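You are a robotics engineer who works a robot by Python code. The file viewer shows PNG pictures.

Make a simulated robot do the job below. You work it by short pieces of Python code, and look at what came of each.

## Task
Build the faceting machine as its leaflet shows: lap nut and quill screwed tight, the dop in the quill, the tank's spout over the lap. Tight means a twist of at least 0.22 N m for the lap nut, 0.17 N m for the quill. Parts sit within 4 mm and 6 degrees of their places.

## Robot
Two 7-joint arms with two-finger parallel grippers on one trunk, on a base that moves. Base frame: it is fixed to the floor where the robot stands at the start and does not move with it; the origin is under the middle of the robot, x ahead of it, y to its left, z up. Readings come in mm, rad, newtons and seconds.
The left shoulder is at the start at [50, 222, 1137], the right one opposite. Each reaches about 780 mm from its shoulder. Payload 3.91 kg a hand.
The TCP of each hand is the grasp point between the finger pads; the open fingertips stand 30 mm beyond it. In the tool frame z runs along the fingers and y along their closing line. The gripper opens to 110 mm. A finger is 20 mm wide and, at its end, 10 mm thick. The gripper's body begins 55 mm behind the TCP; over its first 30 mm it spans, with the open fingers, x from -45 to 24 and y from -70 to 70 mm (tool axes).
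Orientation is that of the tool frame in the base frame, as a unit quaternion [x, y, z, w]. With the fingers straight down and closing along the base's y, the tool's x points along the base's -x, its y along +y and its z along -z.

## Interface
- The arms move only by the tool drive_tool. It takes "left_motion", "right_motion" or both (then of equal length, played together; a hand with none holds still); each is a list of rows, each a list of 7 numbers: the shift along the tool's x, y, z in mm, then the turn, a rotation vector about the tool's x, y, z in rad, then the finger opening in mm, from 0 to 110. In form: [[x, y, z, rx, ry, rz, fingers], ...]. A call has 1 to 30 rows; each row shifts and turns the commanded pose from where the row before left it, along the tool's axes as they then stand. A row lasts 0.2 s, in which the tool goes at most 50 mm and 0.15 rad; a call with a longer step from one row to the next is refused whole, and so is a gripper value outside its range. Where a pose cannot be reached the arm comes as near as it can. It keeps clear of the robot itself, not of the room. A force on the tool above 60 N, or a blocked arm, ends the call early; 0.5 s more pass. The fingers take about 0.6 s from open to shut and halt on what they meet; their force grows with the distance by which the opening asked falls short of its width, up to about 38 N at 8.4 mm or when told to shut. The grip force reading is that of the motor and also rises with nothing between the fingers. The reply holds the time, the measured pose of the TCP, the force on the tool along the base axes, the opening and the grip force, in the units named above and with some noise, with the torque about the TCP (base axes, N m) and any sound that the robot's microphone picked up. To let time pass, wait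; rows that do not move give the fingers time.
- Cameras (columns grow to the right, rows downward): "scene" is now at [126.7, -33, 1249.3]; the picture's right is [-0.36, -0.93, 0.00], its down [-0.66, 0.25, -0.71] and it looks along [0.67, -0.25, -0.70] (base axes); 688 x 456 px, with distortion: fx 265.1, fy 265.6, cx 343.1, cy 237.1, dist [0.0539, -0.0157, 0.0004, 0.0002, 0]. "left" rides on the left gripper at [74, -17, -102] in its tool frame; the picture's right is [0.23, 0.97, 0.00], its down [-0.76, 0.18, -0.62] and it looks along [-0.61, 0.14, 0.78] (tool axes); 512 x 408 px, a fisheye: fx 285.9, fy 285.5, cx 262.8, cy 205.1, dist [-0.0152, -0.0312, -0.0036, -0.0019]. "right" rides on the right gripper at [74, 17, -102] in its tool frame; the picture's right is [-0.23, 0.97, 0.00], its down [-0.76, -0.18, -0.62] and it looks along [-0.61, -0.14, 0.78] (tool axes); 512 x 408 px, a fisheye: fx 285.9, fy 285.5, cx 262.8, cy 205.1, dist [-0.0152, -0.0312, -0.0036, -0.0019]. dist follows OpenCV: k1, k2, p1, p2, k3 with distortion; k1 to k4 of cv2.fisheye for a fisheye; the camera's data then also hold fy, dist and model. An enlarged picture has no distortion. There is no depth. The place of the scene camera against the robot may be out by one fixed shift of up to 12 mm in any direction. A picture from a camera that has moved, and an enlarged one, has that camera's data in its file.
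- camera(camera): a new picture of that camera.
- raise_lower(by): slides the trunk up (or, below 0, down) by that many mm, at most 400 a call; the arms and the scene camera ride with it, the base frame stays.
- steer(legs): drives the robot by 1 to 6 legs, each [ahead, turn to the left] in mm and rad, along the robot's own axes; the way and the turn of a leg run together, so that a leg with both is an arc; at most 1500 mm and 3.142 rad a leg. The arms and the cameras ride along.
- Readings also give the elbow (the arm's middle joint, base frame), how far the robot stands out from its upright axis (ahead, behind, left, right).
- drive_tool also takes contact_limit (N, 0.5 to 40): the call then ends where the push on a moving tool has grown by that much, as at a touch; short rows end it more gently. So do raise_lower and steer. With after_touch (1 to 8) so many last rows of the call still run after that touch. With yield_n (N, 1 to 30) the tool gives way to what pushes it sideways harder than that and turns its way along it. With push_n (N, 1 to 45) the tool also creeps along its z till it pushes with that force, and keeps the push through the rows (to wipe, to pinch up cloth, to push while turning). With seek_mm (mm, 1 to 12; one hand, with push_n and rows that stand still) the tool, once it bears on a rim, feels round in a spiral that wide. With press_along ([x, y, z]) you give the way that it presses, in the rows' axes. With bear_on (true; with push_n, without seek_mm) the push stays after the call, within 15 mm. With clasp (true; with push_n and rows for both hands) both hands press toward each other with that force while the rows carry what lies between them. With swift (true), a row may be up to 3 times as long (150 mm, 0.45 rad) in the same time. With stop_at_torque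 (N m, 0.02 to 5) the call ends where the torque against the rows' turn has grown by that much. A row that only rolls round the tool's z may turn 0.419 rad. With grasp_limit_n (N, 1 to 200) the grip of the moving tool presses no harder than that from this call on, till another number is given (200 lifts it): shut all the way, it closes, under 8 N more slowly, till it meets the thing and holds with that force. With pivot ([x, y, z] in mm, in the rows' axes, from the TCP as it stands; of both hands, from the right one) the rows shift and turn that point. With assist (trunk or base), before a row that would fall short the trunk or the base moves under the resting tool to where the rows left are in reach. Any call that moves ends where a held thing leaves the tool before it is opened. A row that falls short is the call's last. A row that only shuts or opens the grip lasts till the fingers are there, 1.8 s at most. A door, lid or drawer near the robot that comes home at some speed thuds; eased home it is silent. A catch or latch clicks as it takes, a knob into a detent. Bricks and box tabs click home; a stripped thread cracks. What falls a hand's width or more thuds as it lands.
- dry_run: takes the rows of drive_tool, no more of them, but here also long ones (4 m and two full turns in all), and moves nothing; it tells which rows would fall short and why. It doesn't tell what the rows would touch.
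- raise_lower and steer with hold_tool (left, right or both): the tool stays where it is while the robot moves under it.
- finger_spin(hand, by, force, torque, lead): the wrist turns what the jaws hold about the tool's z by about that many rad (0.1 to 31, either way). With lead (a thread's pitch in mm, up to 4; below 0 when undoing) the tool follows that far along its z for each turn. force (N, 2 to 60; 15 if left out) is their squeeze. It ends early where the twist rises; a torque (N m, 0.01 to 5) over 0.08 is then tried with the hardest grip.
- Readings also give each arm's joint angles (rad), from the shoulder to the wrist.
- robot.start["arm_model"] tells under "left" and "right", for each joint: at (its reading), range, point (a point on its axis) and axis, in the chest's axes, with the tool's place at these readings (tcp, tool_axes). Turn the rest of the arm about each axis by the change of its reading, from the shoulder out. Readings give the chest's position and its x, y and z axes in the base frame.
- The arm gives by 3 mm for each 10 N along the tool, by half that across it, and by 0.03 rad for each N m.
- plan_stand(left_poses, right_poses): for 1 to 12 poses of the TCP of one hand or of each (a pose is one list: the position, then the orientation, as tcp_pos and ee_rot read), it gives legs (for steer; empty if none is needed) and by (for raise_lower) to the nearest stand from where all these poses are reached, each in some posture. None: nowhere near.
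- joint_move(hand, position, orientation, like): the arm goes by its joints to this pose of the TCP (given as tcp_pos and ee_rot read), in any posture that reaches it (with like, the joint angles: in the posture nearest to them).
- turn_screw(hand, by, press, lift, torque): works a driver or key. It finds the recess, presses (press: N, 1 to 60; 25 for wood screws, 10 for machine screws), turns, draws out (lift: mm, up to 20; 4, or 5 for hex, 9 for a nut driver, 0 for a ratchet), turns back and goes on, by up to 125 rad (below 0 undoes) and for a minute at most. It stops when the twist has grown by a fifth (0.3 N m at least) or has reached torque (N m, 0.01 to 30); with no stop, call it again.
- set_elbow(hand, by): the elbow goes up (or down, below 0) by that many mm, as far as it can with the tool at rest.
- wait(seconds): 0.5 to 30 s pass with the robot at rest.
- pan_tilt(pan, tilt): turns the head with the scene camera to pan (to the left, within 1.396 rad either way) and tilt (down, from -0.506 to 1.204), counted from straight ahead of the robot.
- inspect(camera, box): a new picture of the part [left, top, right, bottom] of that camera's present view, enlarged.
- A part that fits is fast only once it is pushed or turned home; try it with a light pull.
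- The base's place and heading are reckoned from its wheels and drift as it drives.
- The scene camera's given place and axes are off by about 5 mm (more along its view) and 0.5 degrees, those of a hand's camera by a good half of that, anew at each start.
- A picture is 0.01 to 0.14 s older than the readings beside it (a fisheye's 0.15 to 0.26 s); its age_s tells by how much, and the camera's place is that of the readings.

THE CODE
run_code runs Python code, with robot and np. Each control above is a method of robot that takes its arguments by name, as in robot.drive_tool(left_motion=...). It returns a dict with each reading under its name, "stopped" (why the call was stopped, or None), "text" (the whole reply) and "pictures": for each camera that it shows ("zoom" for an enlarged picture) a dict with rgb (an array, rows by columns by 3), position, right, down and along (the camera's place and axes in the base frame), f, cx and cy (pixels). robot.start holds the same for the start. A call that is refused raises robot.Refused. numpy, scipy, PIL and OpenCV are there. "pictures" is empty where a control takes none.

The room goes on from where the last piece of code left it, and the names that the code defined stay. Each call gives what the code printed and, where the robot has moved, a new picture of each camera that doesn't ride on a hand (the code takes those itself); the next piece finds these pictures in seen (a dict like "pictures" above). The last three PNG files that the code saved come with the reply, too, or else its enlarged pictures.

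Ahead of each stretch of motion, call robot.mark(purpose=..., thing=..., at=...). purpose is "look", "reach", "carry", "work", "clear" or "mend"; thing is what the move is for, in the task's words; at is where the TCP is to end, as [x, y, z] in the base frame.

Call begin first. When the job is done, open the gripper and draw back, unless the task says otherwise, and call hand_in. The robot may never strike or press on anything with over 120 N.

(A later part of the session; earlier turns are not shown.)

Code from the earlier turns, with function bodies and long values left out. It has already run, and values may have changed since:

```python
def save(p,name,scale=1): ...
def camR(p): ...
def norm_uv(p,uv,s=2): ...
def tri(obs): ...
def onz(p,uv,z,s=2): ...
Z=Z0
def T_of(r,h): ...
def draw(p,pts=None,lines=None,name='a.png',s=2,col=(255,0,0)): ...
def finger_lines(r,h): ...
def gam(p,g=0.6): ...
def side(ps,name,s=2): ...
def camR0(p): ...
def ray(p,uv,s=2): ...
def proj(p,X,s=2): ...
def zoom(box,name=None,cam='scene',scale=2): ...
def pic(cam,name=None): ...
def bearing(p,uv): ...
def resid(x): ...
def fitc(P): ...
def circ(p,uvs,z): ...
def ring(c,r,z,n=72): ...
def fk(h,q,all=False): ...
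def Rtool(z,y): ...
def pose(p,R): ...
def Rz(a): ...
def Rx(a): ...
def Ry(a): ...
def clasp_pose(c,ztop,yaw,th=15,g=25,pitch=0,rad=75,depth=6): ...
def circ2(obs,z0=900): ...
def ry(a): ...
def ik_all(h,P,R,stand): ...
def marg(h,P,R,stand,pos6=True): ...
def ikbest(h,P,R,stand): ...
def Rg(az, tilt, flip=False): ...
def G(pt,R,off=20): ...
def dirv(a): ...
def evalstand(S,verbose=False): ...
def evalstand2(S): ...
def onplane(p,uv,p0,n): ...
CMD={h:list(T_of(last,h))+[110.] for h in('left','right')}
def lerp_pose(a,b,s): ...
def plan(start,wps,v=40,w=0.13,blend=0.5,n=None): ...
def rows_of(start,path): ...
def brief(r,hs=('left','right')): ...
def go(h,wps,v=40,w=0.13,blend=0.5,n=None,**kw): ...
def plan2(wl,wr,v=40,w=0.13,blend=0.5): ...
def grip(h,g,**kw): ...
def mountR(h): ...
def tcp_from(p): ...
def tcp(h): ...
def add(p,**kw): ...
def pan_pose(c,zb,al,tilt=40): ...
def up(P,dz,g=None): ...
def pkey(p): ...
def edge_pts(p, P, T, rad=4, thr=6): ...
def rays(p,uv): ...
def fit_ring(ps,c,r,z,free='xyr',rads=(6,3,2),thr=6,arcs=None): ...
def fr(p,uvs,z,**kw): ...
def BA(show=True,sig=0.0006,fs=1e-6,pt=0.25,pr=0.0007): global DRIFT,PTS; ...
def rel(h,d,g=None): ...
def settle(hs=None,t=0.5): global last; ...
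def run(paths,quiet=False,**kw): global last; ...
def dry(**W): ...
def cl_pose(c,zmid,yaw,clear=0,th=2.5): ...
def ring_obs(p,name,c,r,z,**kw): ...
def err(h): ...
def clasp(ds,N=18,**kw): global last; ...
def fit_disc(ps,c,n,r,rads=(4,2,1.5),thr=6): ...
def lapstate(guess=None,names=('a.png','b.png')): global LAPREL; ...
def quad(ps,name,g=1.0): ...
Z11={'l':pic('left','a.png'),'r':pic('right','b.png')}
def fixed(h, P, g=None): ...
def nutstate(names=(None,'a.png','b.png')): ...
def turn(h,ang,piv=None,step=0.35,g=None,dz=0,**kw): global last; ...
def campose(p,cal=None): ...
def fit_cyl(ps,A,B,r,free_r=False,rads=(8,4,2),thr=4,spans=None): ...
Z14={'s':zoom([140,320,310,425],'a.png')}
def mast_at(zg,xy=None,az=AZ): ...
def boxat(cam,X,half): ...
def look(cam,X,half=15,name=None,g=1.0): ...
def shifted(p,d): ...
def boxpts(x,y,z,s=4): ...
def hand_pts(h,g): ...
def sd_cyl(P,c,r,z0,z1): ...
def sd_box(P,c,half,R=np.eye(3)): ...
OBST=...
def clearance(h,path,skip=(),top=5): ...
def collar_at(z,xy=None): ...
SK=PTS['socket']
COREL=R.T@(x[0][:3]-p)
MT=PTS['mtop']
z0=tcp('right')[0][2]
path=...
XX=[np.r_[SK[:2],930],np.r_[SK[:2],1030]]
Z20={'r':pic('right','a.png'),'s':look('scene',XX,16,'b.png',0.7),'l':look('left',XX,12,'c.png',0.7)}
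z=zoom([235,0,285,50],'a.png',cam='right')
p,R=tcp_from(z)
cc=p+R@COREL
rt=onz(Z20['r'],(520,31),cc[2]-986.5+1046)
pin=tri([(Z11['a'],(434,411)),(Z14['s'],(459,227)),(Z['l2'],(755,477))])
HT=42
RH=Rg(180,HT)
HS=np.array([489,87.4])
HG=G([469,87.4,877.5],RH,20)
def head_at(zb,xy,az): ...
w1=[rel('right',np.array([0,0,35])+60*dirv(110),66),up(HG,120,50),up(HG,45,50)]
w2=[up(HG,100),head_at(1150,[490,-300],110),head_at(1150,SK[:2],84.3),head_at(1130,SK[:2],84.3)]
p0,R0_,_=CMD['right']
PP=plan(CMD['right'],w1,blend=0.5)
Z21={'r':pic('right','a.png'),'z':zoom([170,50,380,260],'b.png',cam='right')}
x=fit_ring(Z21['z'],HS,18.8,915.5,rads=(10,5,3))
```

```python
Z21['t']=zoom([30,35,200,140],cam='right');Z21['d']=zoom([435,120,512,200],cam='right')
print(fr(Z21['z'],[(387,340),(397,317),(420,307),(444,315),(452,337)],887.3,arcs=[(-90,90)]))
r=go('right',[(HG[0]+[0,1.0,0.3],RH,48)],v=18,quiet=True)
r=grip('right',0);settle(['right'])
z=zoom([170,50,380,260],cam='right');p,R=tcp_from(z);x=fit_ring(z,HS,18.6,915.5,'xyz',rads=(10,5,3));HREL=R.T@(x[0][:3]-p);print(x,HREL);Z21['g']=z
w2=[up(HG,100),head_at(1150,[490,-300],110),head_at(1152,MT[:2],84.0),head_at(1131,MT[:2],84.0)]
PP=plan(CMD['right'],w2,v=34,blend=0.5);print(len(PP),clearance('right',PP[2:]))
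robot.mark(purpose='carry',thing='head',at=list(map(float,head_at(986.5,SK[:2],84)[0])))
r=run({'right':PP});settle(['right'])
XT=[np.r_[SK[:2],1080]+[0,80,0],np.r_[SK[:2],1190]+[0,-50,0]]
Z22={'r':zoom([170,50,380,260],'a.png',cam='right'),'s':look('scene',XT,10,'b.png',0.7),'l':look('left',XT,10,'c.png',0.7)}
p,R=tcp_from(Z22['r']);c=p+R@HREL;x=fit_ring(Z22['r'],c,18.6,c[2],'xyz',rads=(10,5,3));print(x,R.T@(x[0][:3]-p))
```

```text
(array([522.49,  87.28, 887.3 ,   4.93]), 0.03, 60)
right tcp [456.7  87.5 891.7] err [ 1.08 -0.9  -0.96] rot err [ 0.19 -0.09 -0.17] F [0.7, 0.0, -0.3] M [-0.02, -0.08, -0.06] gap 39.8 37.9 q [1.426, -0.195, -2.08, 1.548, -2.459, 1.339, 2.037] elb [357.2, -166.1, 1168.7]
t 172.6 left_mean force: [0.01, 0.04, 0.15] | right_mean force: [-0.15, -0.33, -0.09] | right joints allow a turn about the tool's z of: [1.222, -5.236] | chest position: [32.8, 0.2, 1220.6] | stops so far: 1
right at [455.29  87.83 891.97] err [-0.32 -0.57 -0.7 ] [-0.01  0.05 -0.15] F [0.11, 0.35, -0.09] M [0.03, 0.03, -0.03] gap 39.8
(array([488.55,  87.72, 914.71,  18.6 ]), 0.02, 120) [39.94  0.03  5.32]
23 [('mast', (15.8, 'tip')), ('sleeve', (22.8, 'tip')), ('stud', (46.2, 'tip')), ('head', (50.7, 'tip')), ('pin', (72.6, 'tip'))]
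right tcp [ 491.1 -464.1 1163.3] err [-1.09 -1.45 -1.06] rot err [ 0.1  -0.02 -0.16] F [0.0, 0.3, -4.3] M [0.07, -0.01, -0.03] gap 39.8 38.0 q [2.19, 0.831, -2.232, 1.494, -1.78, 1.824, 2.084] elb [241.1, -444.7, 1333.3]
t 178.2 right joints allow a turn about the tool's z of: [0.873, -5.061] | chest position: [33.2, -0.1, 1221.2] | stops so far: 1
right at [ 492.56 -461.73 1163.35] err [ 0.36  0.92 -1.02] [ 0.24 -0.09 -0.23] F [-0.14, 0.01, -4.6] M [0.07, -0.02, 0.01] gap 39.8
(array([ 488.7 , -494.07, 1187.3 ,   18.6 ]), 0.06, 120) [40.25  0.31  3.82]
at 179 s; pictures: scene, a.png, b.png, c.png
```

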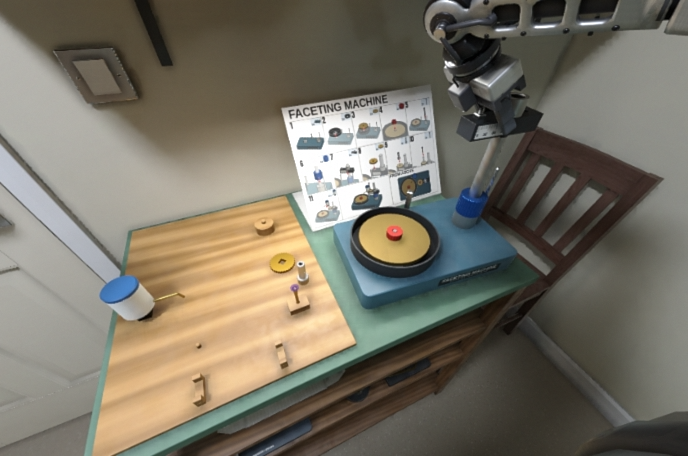

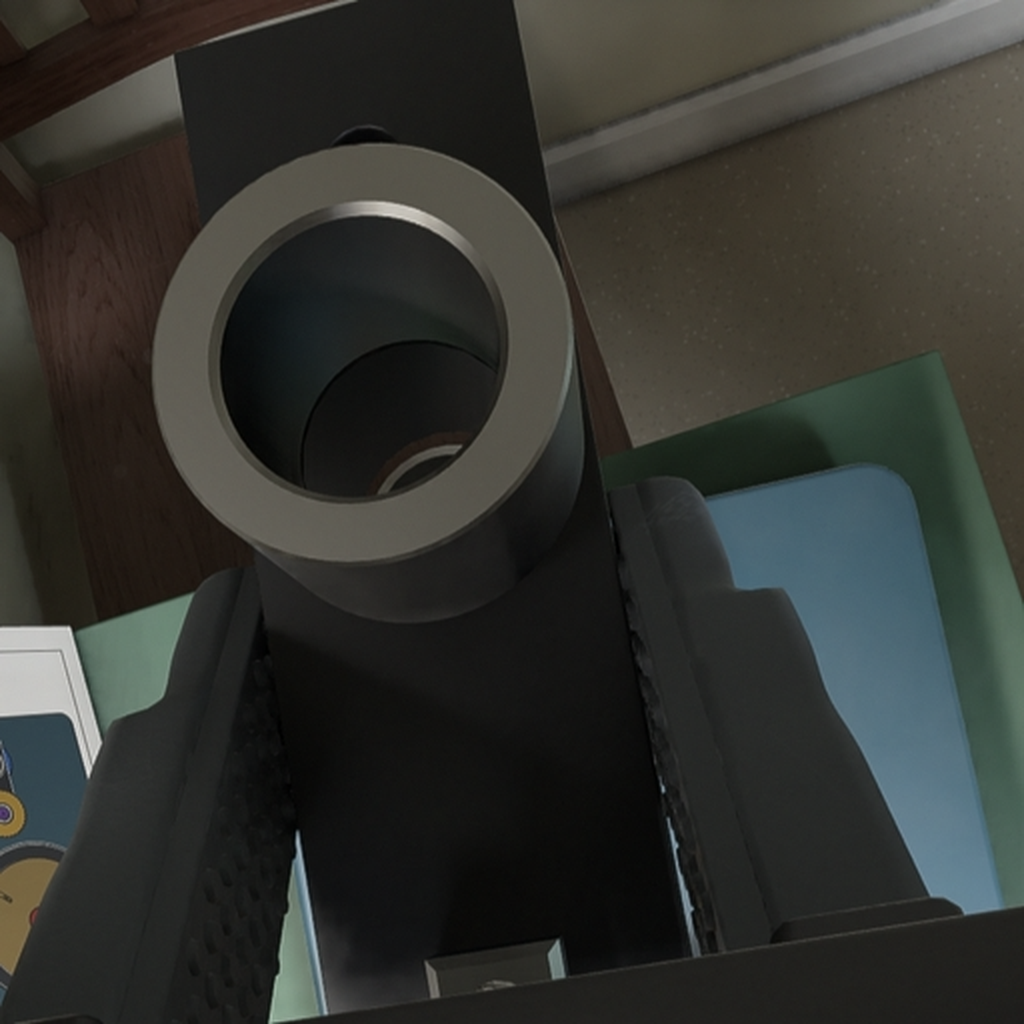

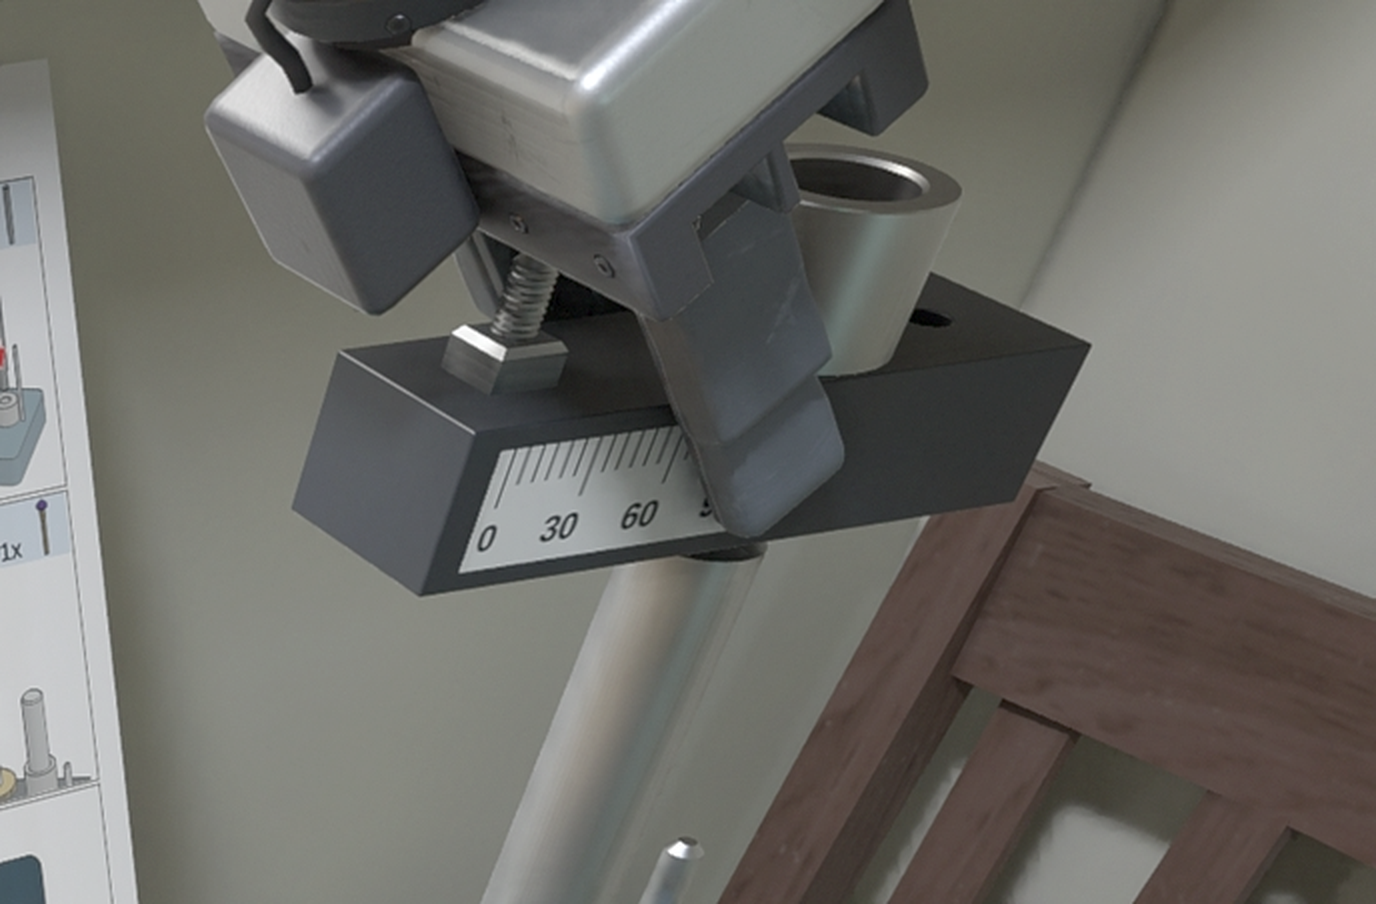

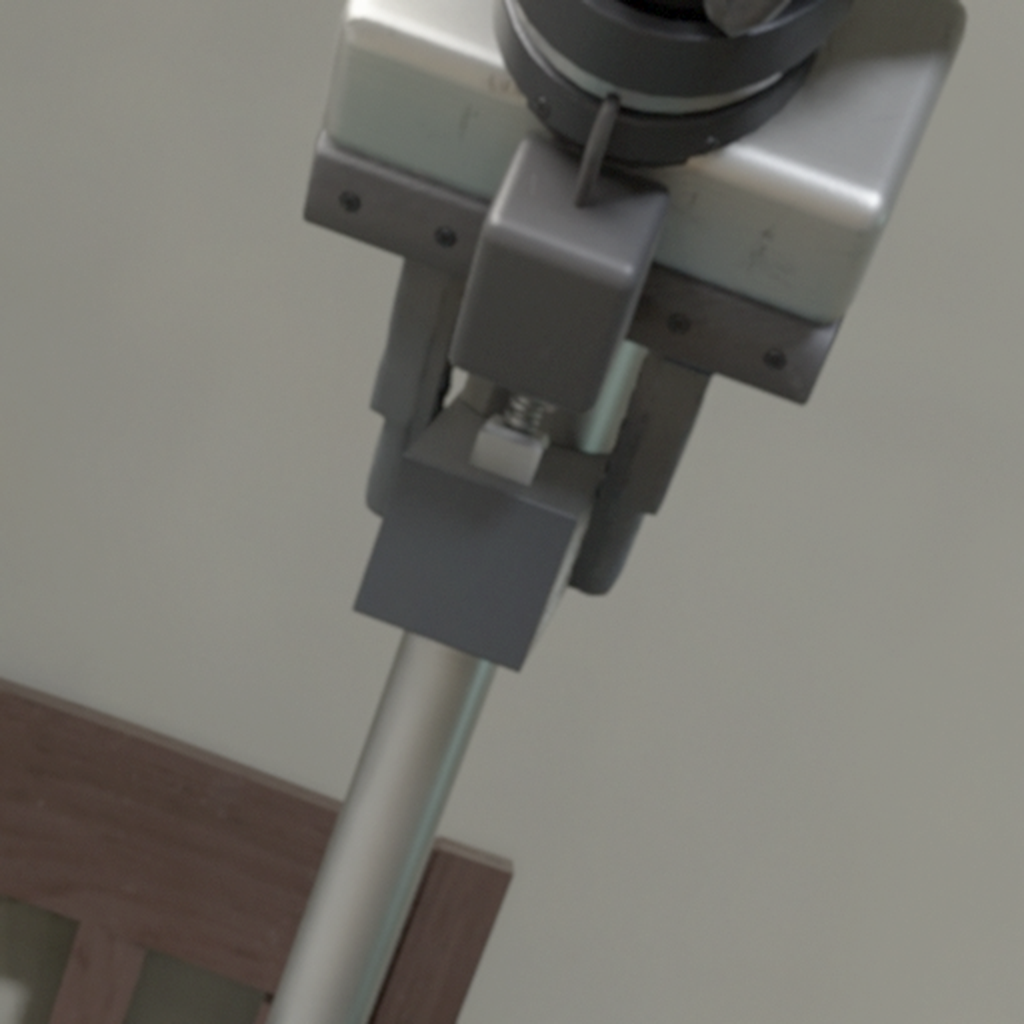

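```python
z=look('right',[np.r_[MT[:2],1122]],22);zg=gam(z,0.5)
print('sleeve by grasp',c)
m=fit_ring(zg,[488.5,-495.8],12.4,1119.4,'xy',arcs=[(-115,-45)],rads=(14,6,3),thr=2);print('mast',m)
b=fit_ring(zg,c,12.75,c[2]-56,'xy',arcs=[(-115,-45)],rads=(10,5,3),thr=1);print('bore',b)
draw(zg,lines=[ring(m[0],12.4,1119.4),ring(b[0],12.75,c[2]-56)],name='a.png')
A_=[gam(Z22['s'],0.7),gam(Z22['l'],0.7)]
print(fit_cyl(A_,np.r_[MT[:2],1060],np.r_[MT[:2],1100],12.5,thr=2))
for nm,us,ul in (('near top front',(473,433),(574,520)),('near bottom front',(420,596),(521,670)),('near bottom back',(291,510),(353,608)),('near top back',(341,351),(405,456))): print(nm,tri([(Z22['s'],us),(Z22['l'],ul)]))
print([onz(Z22['s'],u,1158.5) for u in ((473,433),(1090,345),(341,351))])
```

```text
sleeve by grasp [ 488.89 -494.86 1185.97]
mast (array([ 489.29, -495.13, 1119.4 ,   12.4 ]), 0.06, 21)
bore (array([ 488.66, -494.02, 1129.97,   12.75]), 0.03, 24)
(array([ 488.88, -496.25, 1060.  ]), array([ 489.05, -496.65, 1100.  ]), 12.5, 0.07, 154)
near top front (array([ 477.93, -412.  , 1156.58]), array([0.48, 0.48]))
near bottom front (array([ 477.13, -411.62, 1127.83]), array([0.16, 0.16]))
near bottom back (array([ 516.5 , -415.97, 1127.55]), array([0.02, 0.02]))
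near top back (array([ 516.43, -416.66, 1156.72]), array([0.44, 0.44]))
[array([ 475.47, -408.99, 1158.5 ]), array([ 459.64, -540.48, 1158.5 ]), array([ 513.86, -413.84, 1158.5 ])]
at 179 s; pictures: a.png
```

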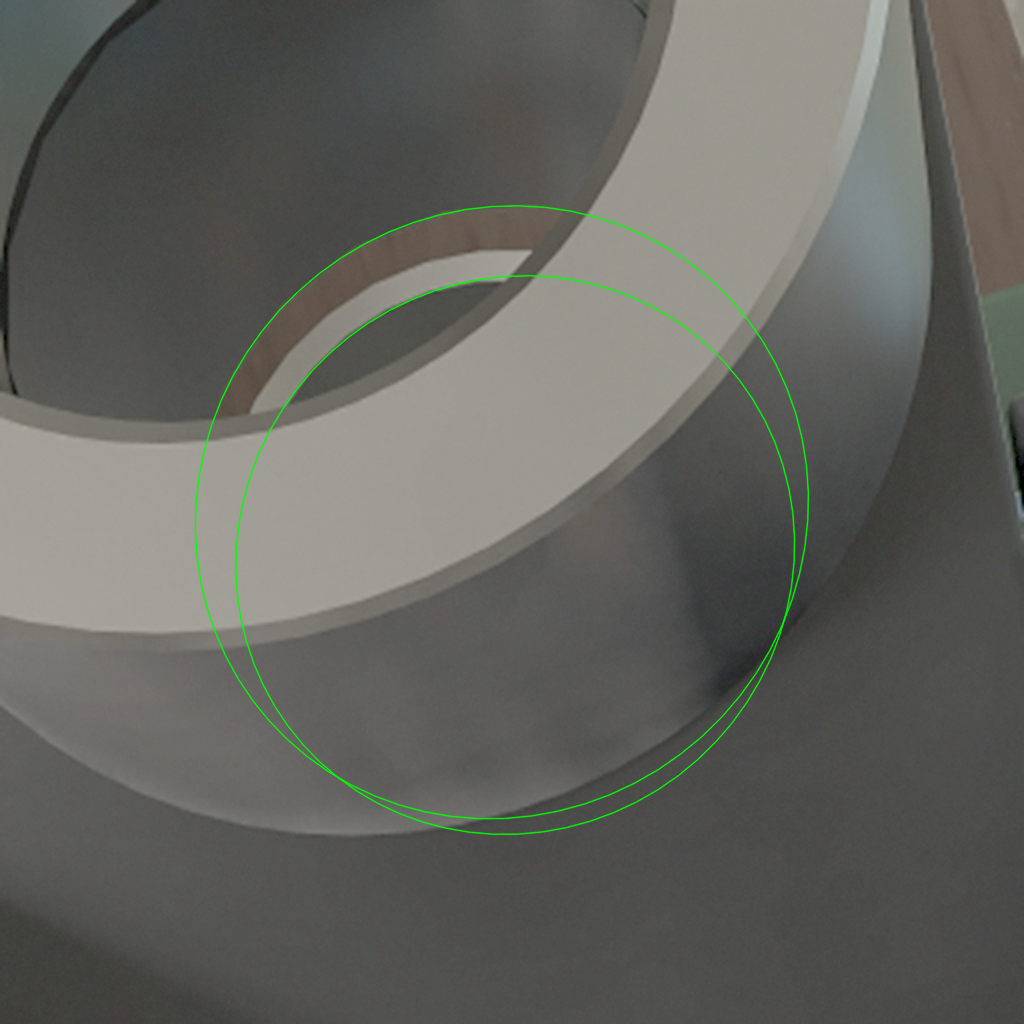

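```python
z0=tcp('right')[0][2];ZH0=z0-1128.6
p0,R0_,g0=CMD['right'];R1=Rx(-0.2)@Rz(0.3)@R0_
dd=np.array([0.9,-1.8,0])
path=[(p0+dd+[0,0,-2],R1,0),(p0+dd+[0,0,-4],R1,0)]+[(p0+dd+[0,0,-4-3*i],R1,0) for i in range(1,6)]+[(p0+dd+[0,0,-19-i*8.2],R1,0) for i in range(1,8)]
r=run({'right':path},contact_limit=14)
settle(['right']);print('bottom',tcp('right')[0][2]-ZH0)
XX=[np.r_[SK[:2],1010]+[0,70,0],np.r_[SK[:2],1100]+[0,-50,0]]
Z23={'r':pic('right','a.png'),'s':look('scene',XX,10,'b.png',0.7),'l':look('left',XX,10,'c.png',0.7)}
```

```text
right tcp [ 492.2 -464.4 1088.3] err [-0.89  0.05  0.34] rot err [-0.13  0.1   0.02] F [-0.1, 0.1, -4.0] M [0.11, -0.04, 0.02] gap 39.8 38.5 q [2.046, 0.848, -2.255, 1.538, -1.845, 1.712, 2.197] elb [251.4, -445.9, 1305.6]
t 182.8 right joints allow a turn about the tool's z of: [0.873, -5.236] | chest position: [33.1, -0.2, 1221.2] | stops so far: 1
right at [ 491.8  -464.87 1088.5 ] err [-1.3  -0.42  0.54] [-0.06  0.18  0.01] F [0.25, 0.18, -4.16] M [0.07, -0.02, 0.0] gap 39.8
bottom 1053.7558909956226
at 183 s; pictures: scene, a.png, b.png, c.png
```

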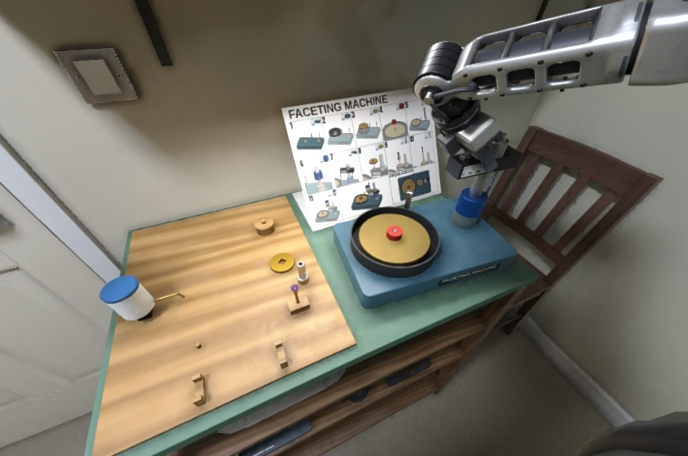

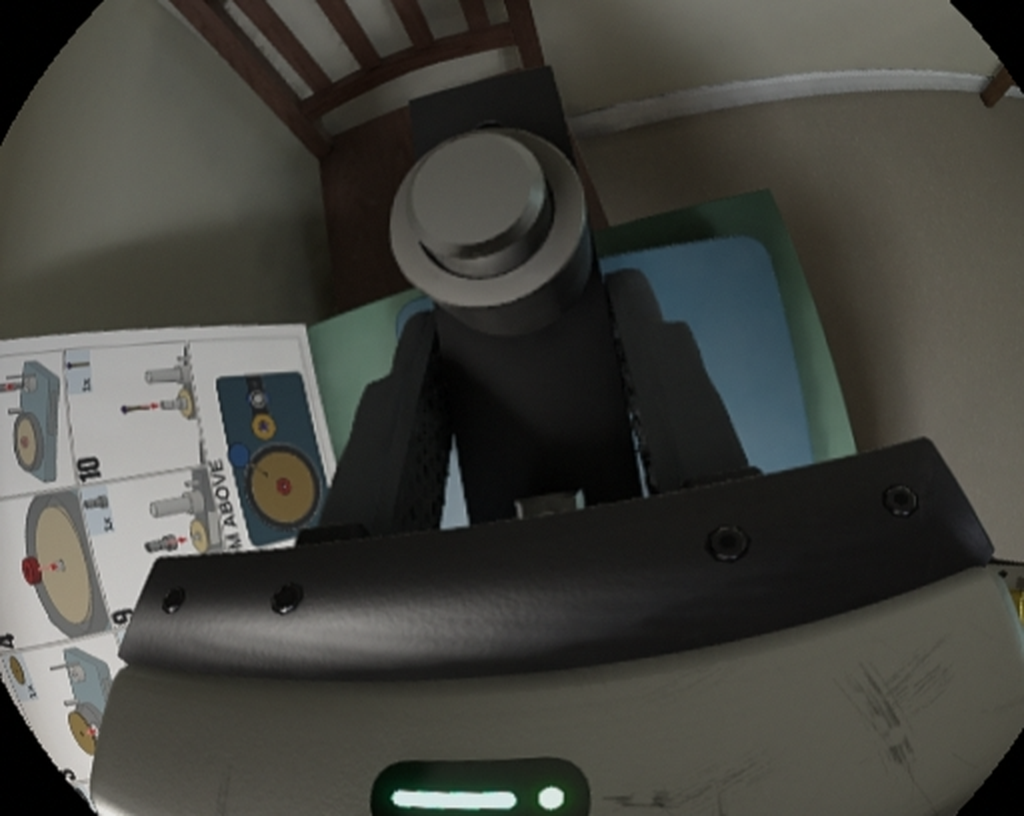

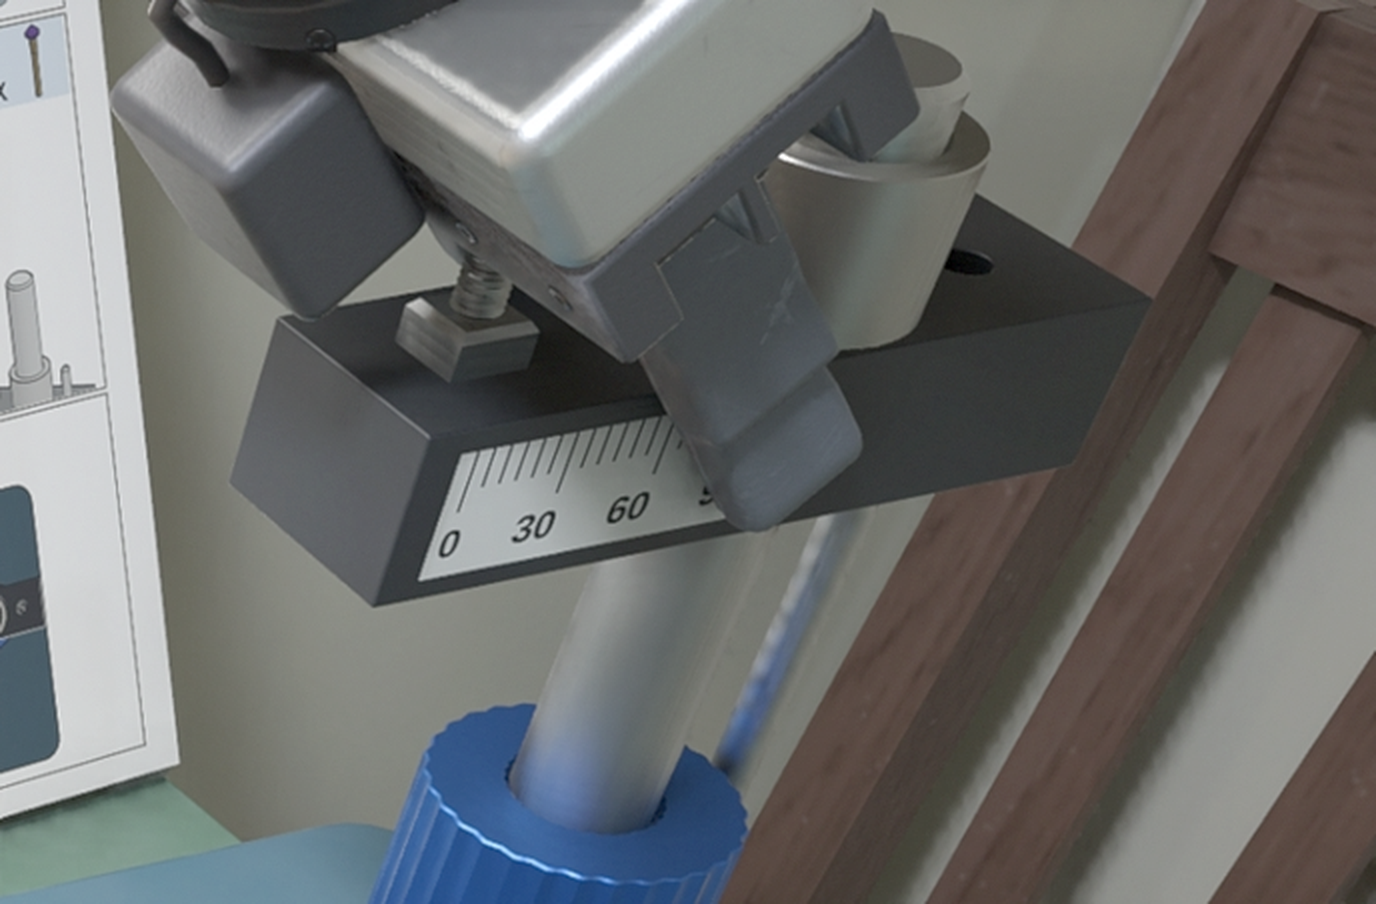

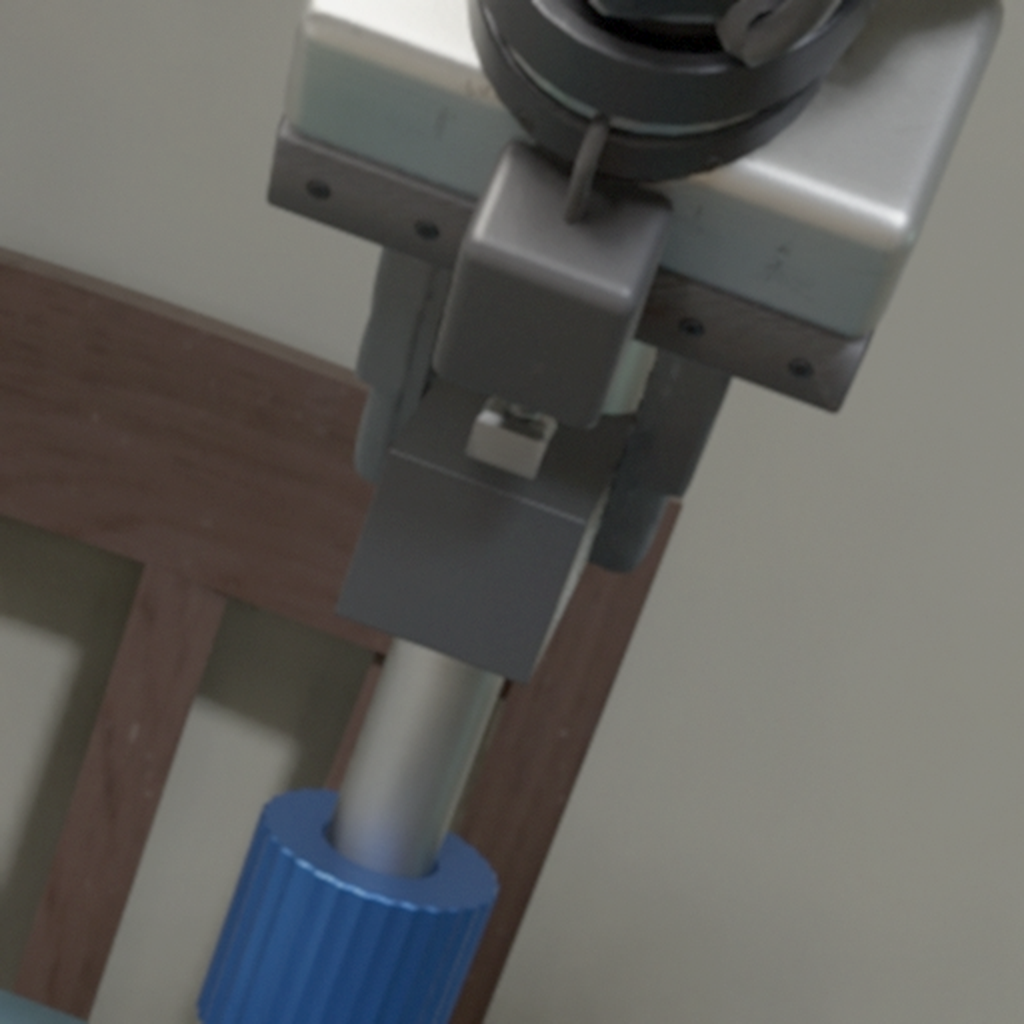

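```python
import inspect as _i
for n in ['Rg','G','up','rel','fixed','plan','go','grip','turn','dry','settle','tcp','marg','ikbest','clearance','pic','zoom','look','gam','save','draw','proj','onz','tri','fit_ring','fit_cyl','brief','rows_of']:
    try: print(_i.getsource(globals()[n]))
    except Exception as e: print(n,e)
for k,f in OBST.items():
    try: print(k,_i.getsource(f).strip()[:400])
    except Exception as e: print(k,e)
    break
p=pic('scene','s.png'); p=pic('right','r.png')
z=look('scene',[np.array([488,-500,1050.])],40,'z.png')
```

```text
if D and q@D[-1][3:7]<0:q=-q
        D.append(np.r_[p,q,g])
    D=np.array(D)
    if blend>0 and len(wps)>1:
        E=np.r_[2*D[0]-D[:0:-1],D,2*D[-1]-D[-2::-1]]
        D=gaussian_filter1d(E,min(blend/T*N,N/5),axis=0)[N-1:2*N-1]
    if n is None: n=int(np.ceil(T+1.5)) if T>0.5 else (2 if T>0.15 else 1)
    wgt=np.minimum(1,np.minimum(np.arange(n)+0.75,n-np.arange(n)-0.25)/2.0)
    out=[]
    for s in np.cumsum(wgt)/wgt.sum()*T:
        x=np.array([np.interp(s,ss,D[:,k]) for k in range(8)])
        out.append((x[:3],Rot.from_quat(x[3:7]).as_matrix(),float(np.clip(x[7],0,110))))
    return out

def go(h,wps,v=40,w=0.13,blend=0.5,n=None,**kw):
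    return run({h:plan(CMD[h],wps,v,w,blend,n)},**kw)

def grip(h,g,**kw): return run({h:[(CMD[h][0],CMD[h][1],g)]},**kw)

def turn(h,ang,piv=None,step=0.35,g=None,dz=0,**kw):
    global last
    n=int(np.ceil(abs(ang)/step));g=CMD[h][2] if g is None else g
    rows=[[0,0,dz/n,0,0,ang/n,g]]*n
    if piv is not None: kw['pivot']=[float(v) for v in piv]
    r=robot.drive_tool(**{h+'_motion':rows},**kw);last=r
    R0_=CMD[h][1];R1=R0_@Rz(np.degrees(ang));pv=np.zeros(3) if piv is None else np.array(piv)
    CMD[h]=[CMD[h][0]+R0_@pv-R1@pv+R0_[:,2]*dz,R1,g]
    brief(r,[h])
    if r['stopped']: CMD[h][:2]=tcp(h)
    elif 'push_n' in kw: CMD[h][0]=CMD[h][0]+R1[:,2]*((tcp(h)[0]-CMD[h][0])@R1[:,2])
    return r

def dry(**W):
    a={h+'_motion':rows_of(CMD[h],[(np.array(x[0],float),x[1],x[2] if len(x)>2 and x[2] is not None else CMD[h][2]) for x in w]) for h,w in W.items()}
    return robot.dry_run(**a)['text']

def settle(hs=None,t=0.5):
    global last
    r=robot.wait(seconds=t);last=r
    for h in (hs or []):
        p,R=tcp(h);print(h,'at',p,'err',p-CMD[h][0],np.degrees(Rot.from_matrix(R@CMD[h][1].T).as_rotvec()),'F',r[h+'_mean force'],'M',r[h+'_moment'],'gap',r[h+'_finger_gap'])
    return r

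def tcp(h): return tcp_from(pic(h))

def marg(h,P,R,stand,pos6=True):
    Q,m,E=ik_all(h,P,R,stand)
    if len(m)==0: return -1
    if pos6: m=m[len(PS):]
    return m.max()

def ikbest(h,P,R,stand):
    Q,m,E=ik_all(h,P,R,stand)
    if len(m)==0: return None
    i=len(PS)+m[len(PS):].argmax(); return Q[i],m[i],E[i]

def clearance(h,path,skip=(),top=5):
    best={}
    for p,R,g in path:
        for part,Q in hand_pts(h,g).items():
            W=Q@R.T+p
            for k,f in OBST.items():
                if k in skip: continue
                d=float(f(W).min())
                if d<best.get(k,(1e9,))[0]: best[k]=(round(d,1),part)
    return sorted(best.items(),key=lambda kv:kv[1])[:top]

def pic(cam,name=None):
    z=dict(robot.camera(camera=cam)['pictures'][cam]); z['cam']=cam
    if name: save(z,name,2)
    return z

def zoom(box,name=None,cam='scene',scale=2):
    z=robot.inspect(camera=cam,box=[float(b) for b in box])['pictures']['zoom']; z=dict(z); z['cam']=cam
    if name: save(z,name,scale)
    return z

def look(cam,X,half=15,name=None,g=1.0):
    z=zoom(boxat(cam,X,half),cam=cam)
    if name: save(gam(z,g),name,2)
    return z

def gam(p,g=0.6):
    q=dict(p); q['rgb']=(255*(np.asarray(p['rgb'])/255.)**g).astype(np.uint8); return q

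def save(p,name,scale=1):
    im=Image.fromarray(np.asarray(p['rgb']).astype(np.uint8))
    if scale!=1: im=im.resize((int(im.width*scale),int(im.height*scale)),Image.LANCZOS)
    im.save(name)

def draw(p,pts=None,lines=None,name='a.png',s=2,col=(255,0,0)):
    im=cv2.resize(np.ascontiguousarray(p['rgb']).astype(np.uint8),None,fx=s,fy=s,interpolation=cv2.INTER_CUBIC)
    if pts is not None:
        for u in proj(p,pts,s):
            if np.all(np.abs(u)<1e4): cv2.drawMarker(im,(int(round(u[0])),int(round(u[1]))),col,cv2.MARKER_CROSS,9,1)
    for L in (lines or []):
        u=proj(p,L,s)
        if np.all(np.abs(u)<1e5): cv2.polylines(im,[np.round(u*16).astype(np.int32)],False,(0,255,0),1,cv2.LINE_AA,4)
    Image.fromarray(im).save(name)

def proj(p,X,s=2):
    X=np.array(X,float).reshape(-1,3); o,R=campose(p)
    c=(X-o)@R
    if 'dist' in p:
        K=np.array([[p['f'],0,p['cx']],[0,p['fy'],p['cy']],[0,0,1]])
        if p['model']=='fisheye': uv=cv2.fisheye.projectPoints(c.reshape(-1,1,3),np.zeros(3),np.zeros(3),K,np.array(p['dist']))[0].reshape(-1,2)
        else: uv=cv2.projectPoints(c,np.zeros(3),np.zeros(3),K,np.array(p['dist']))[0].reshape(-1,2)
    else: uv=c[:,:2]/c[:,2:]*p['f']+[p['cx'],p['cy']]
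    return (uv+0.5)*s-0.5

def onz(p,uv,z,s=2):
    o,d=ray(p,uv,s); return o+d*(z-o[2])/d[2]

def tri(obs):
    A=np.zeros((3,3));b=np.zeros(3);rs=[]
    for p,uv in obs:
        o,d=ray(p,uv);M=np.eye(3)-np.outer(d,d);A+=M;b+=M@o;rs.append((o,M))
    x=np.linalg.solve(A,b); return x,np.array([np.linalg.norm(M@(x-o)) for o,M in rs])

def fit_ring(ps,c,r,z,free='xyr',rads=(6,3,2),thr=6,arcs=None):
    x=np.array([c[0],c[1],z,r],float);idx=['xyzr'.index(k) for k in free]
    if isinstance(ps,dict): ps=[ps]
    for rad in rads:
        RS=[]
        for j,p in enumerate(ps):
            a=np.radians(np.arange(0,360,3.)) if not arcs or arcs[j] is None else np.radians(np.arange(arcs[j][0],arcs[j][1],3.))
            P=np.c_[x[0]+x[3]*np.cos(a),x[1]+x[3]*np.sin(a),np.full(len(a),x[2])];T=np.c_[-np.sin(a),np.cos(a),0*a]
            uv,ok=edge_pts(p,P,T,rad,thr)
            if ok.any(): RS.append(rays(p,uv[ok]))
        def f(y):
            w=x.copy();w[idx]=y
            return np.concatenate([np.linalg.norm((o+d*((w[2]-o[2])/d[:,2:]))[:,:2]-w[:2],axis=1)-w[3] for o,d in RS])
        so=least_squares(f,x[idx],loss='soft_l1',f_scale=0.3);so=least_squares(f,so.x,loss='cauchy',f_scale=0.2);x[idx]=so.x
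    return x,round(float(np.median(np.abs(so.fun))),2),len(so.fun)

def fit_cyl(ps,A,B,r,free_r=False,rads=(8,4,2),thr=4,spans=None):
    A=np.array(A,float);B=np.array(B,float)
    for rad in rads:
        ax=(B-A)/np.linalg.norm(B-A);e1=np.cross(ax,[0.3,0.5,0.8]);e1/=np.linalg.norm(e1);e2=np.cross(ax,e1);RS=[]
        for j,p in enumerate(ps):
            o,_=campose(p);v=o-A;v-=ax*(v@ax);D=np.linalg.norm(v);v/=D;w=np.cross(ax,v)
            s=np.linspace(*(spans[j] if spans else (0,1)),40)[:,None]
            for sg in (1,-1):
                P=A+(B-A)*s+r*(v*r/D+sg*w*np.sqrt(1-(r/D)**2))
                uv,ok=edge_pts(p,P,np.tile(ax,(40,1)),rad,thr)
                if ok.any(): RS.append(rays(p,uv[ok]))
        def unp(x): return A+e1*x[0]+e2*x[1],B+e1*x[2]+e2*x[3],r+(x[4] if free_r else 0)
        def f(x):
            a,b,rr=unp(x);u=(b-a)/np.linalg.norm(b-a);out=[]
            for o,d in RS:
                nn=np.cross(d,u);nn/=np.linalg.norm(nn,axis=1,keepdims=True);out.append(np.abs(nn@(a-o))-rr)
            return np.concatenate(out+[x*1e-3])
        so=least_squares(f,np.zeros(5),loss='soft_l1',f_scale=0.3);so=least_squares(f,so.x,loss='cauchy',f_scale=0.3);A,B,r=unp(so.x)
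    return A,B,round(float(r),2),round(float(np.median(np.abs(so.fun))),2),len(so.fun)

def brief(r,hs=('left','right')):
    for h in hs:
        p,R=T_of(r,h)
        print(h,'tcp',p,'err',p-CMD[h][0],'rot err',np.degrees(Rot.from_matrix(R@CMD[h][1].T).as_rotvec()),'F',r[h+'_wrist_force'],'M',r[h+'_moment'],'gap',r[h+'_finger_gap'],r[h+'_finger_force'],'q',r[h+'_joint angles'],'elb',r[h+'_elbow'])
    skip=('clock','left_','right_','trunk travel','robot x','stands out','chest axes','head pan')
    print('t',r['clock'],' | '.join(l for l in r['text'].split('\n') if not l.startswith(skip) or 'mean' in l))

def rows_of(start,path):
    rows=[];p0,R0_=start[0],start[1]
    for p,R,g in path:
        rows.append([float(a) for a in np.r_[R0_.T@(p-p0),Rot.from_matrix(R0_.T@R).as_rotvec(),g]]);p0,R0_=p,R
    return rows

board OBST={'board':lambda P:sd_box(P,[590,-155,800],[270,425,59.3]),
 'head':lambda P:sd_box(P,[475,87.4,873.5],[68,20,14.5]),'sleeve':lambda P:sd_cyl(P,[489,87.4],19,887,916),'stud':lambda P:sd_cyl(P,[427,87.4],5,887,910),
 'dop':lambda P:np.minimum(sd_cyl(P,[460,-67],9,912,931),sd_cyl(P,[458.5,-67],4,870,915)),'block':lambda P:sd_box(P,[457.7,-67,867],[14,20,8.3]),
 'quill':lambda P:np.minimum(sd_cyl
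at 183 s; pictures: s.png, r.png, z.png
```

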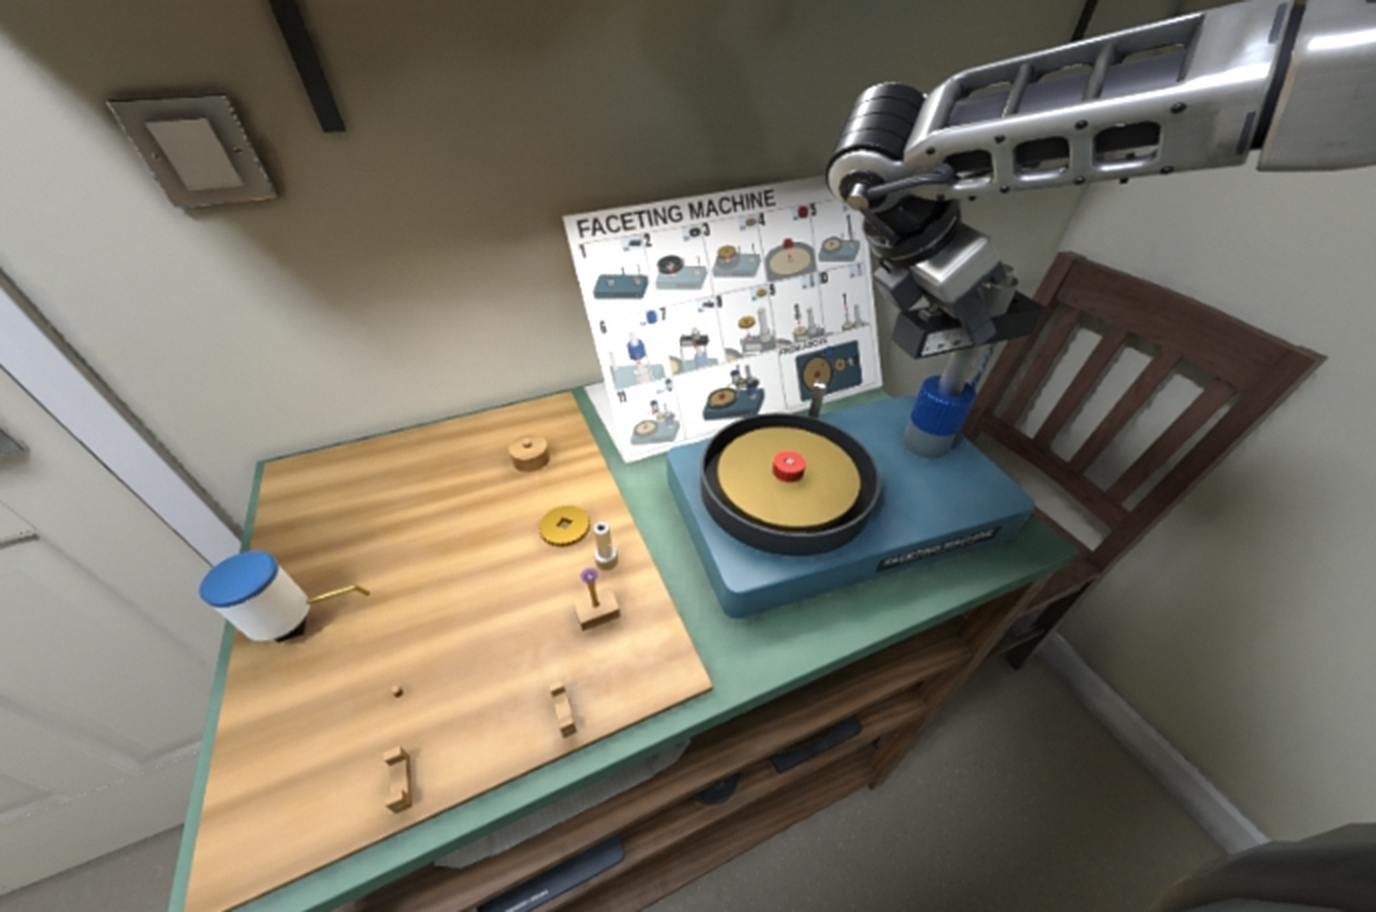

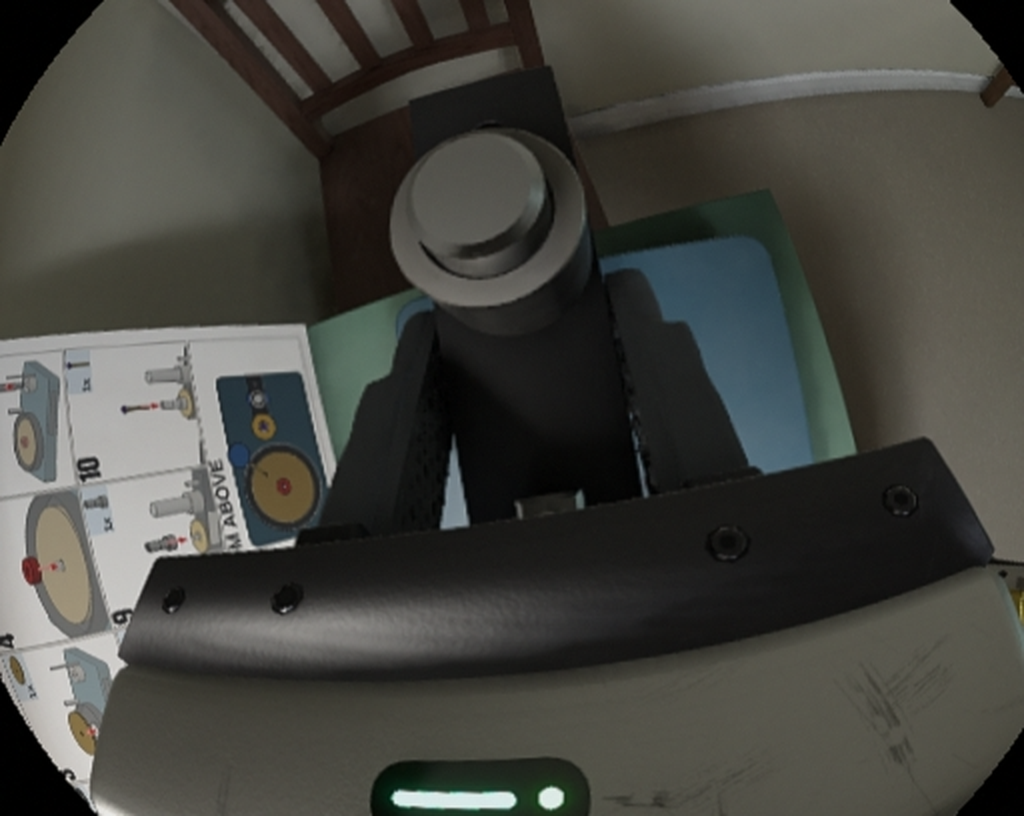

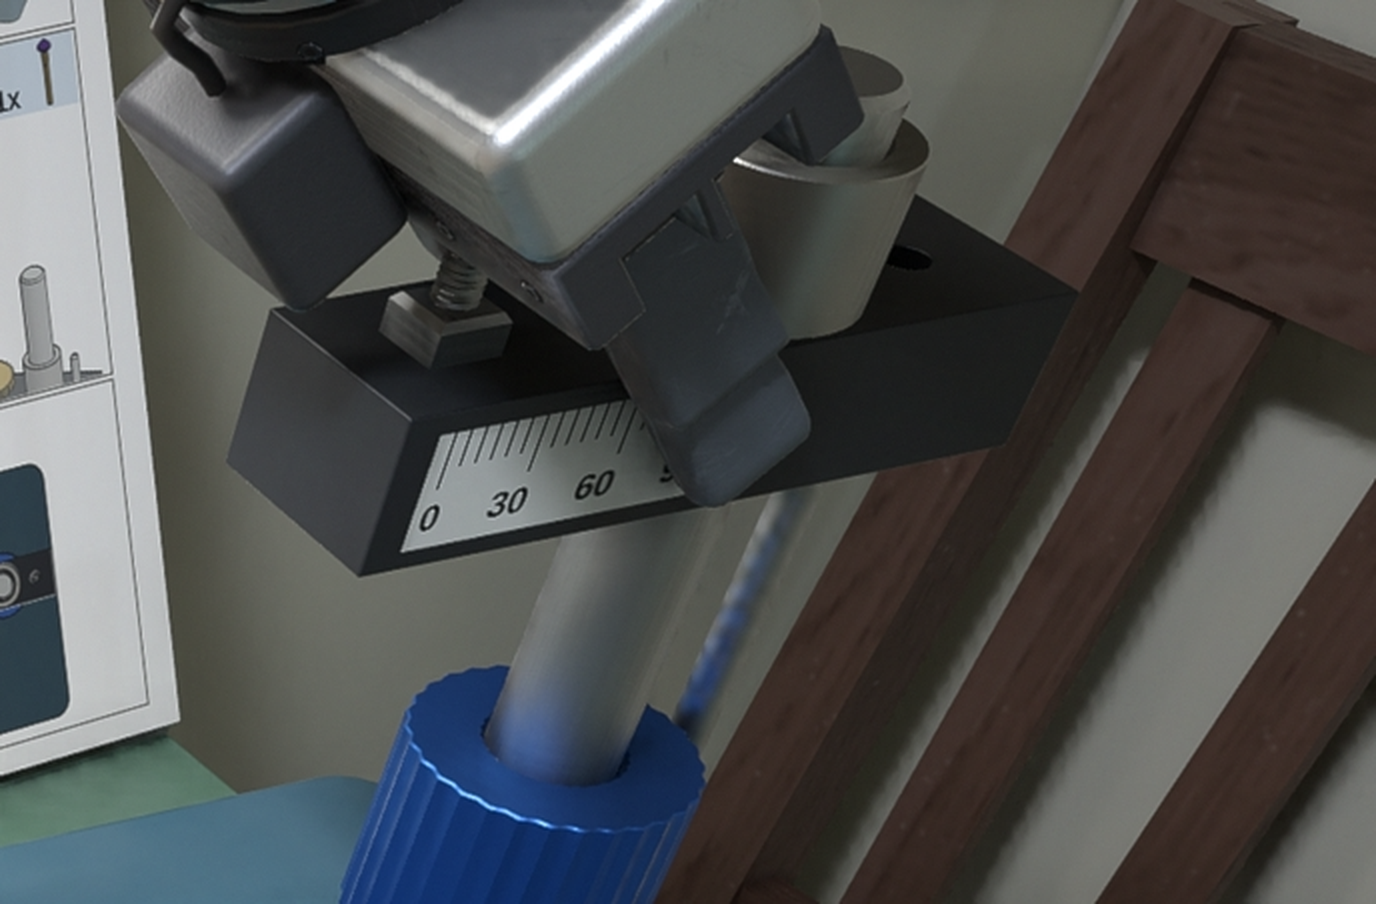

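```python
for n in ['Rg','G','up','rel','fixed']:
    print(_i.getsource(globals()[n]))
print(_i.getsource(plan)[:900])
p0,R0,g0=CMD['right']
dzs=np.cumsum([2,3,3,3,3,4,5,5,5,5,5,5,5,4,4,3,2,2,2,2,1])
print(dzs)
robot.mark(purpose='carry',thing='head',at=[float(p0[0]),float(p0[1]),float(p0[2]-67.3)])
r=run({'right':[(p0-np.array([0,0,d]),R0,0) for d in dzs]},contact_limit=14)
settle(['right'])
print('head bottom',tcp('right')[0][2]-ZH0)
z=look('scene',[np.array([488,-500,1010.])],40,'z.png');p=pic('right','r.png')
```

```text
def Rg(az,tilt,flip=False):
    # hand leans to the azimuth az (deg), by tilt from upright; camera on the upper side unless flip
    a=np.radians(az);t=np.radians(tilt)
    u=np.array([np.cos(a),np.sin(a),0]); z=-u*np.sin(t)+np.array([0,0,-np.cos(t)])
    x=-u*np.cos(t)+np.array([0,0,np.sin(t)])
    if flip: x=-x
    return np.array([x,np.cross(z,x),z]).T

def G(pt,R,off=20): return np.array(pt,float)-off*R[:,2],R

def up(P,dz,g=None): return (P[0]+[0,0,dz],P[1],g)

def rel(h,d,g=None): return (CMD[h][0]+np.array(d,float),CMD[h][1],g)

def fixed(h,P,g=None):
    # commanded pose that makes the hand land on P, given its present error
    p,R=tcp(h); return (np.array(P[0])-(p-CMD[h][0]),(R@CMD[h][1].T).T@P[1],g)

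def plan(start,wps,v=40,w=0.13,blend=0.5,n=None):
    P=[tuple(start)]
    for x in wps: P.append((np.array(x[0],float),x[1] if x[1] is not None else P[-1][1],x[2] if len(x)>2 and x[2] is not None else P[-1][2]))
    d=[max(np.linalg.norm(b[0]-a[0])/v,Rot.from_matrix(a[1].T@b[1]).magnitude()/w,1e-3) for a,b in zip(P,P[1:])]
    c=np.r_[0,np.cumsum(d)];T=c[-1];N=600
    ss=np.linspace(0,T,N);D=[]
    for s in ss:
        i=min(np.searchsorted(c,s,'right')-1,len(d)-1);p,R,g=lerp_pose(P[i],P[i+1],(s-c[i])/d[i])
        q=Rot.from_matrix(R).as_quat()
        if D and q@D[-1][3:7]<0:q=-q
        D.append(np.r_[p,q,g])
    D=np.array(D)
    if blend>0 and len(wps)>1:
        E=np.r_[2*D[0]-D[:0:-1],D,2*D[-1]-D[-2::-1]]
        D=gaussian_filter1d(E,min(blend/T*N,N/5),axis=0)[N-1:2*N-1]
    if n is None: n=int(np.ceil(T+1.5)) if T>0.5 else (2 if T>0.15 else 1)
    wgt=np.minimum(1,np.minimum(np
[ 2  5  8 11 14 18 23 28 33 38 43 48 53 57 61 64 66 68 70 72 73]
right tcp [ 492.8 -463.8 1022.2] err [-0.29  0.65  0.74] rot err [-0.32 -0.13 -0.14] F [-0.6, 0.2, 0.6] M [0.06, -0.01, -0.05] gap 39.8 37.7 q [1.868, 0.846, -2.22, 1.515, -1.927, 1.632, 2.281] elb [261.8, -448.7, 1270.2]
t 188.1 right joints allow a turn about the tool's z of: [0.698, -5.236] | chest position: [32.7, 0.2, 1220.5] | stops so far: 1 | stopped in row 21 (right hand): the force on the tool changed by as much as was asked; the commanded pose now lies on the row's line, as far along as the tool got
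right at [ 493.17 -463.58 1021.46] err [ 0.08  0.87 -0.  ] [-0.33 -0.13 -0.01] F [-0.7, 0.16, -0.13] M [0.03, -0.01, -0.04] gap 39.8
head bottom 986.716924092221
at 189 s; pictures: scene, z.png, r.png
```

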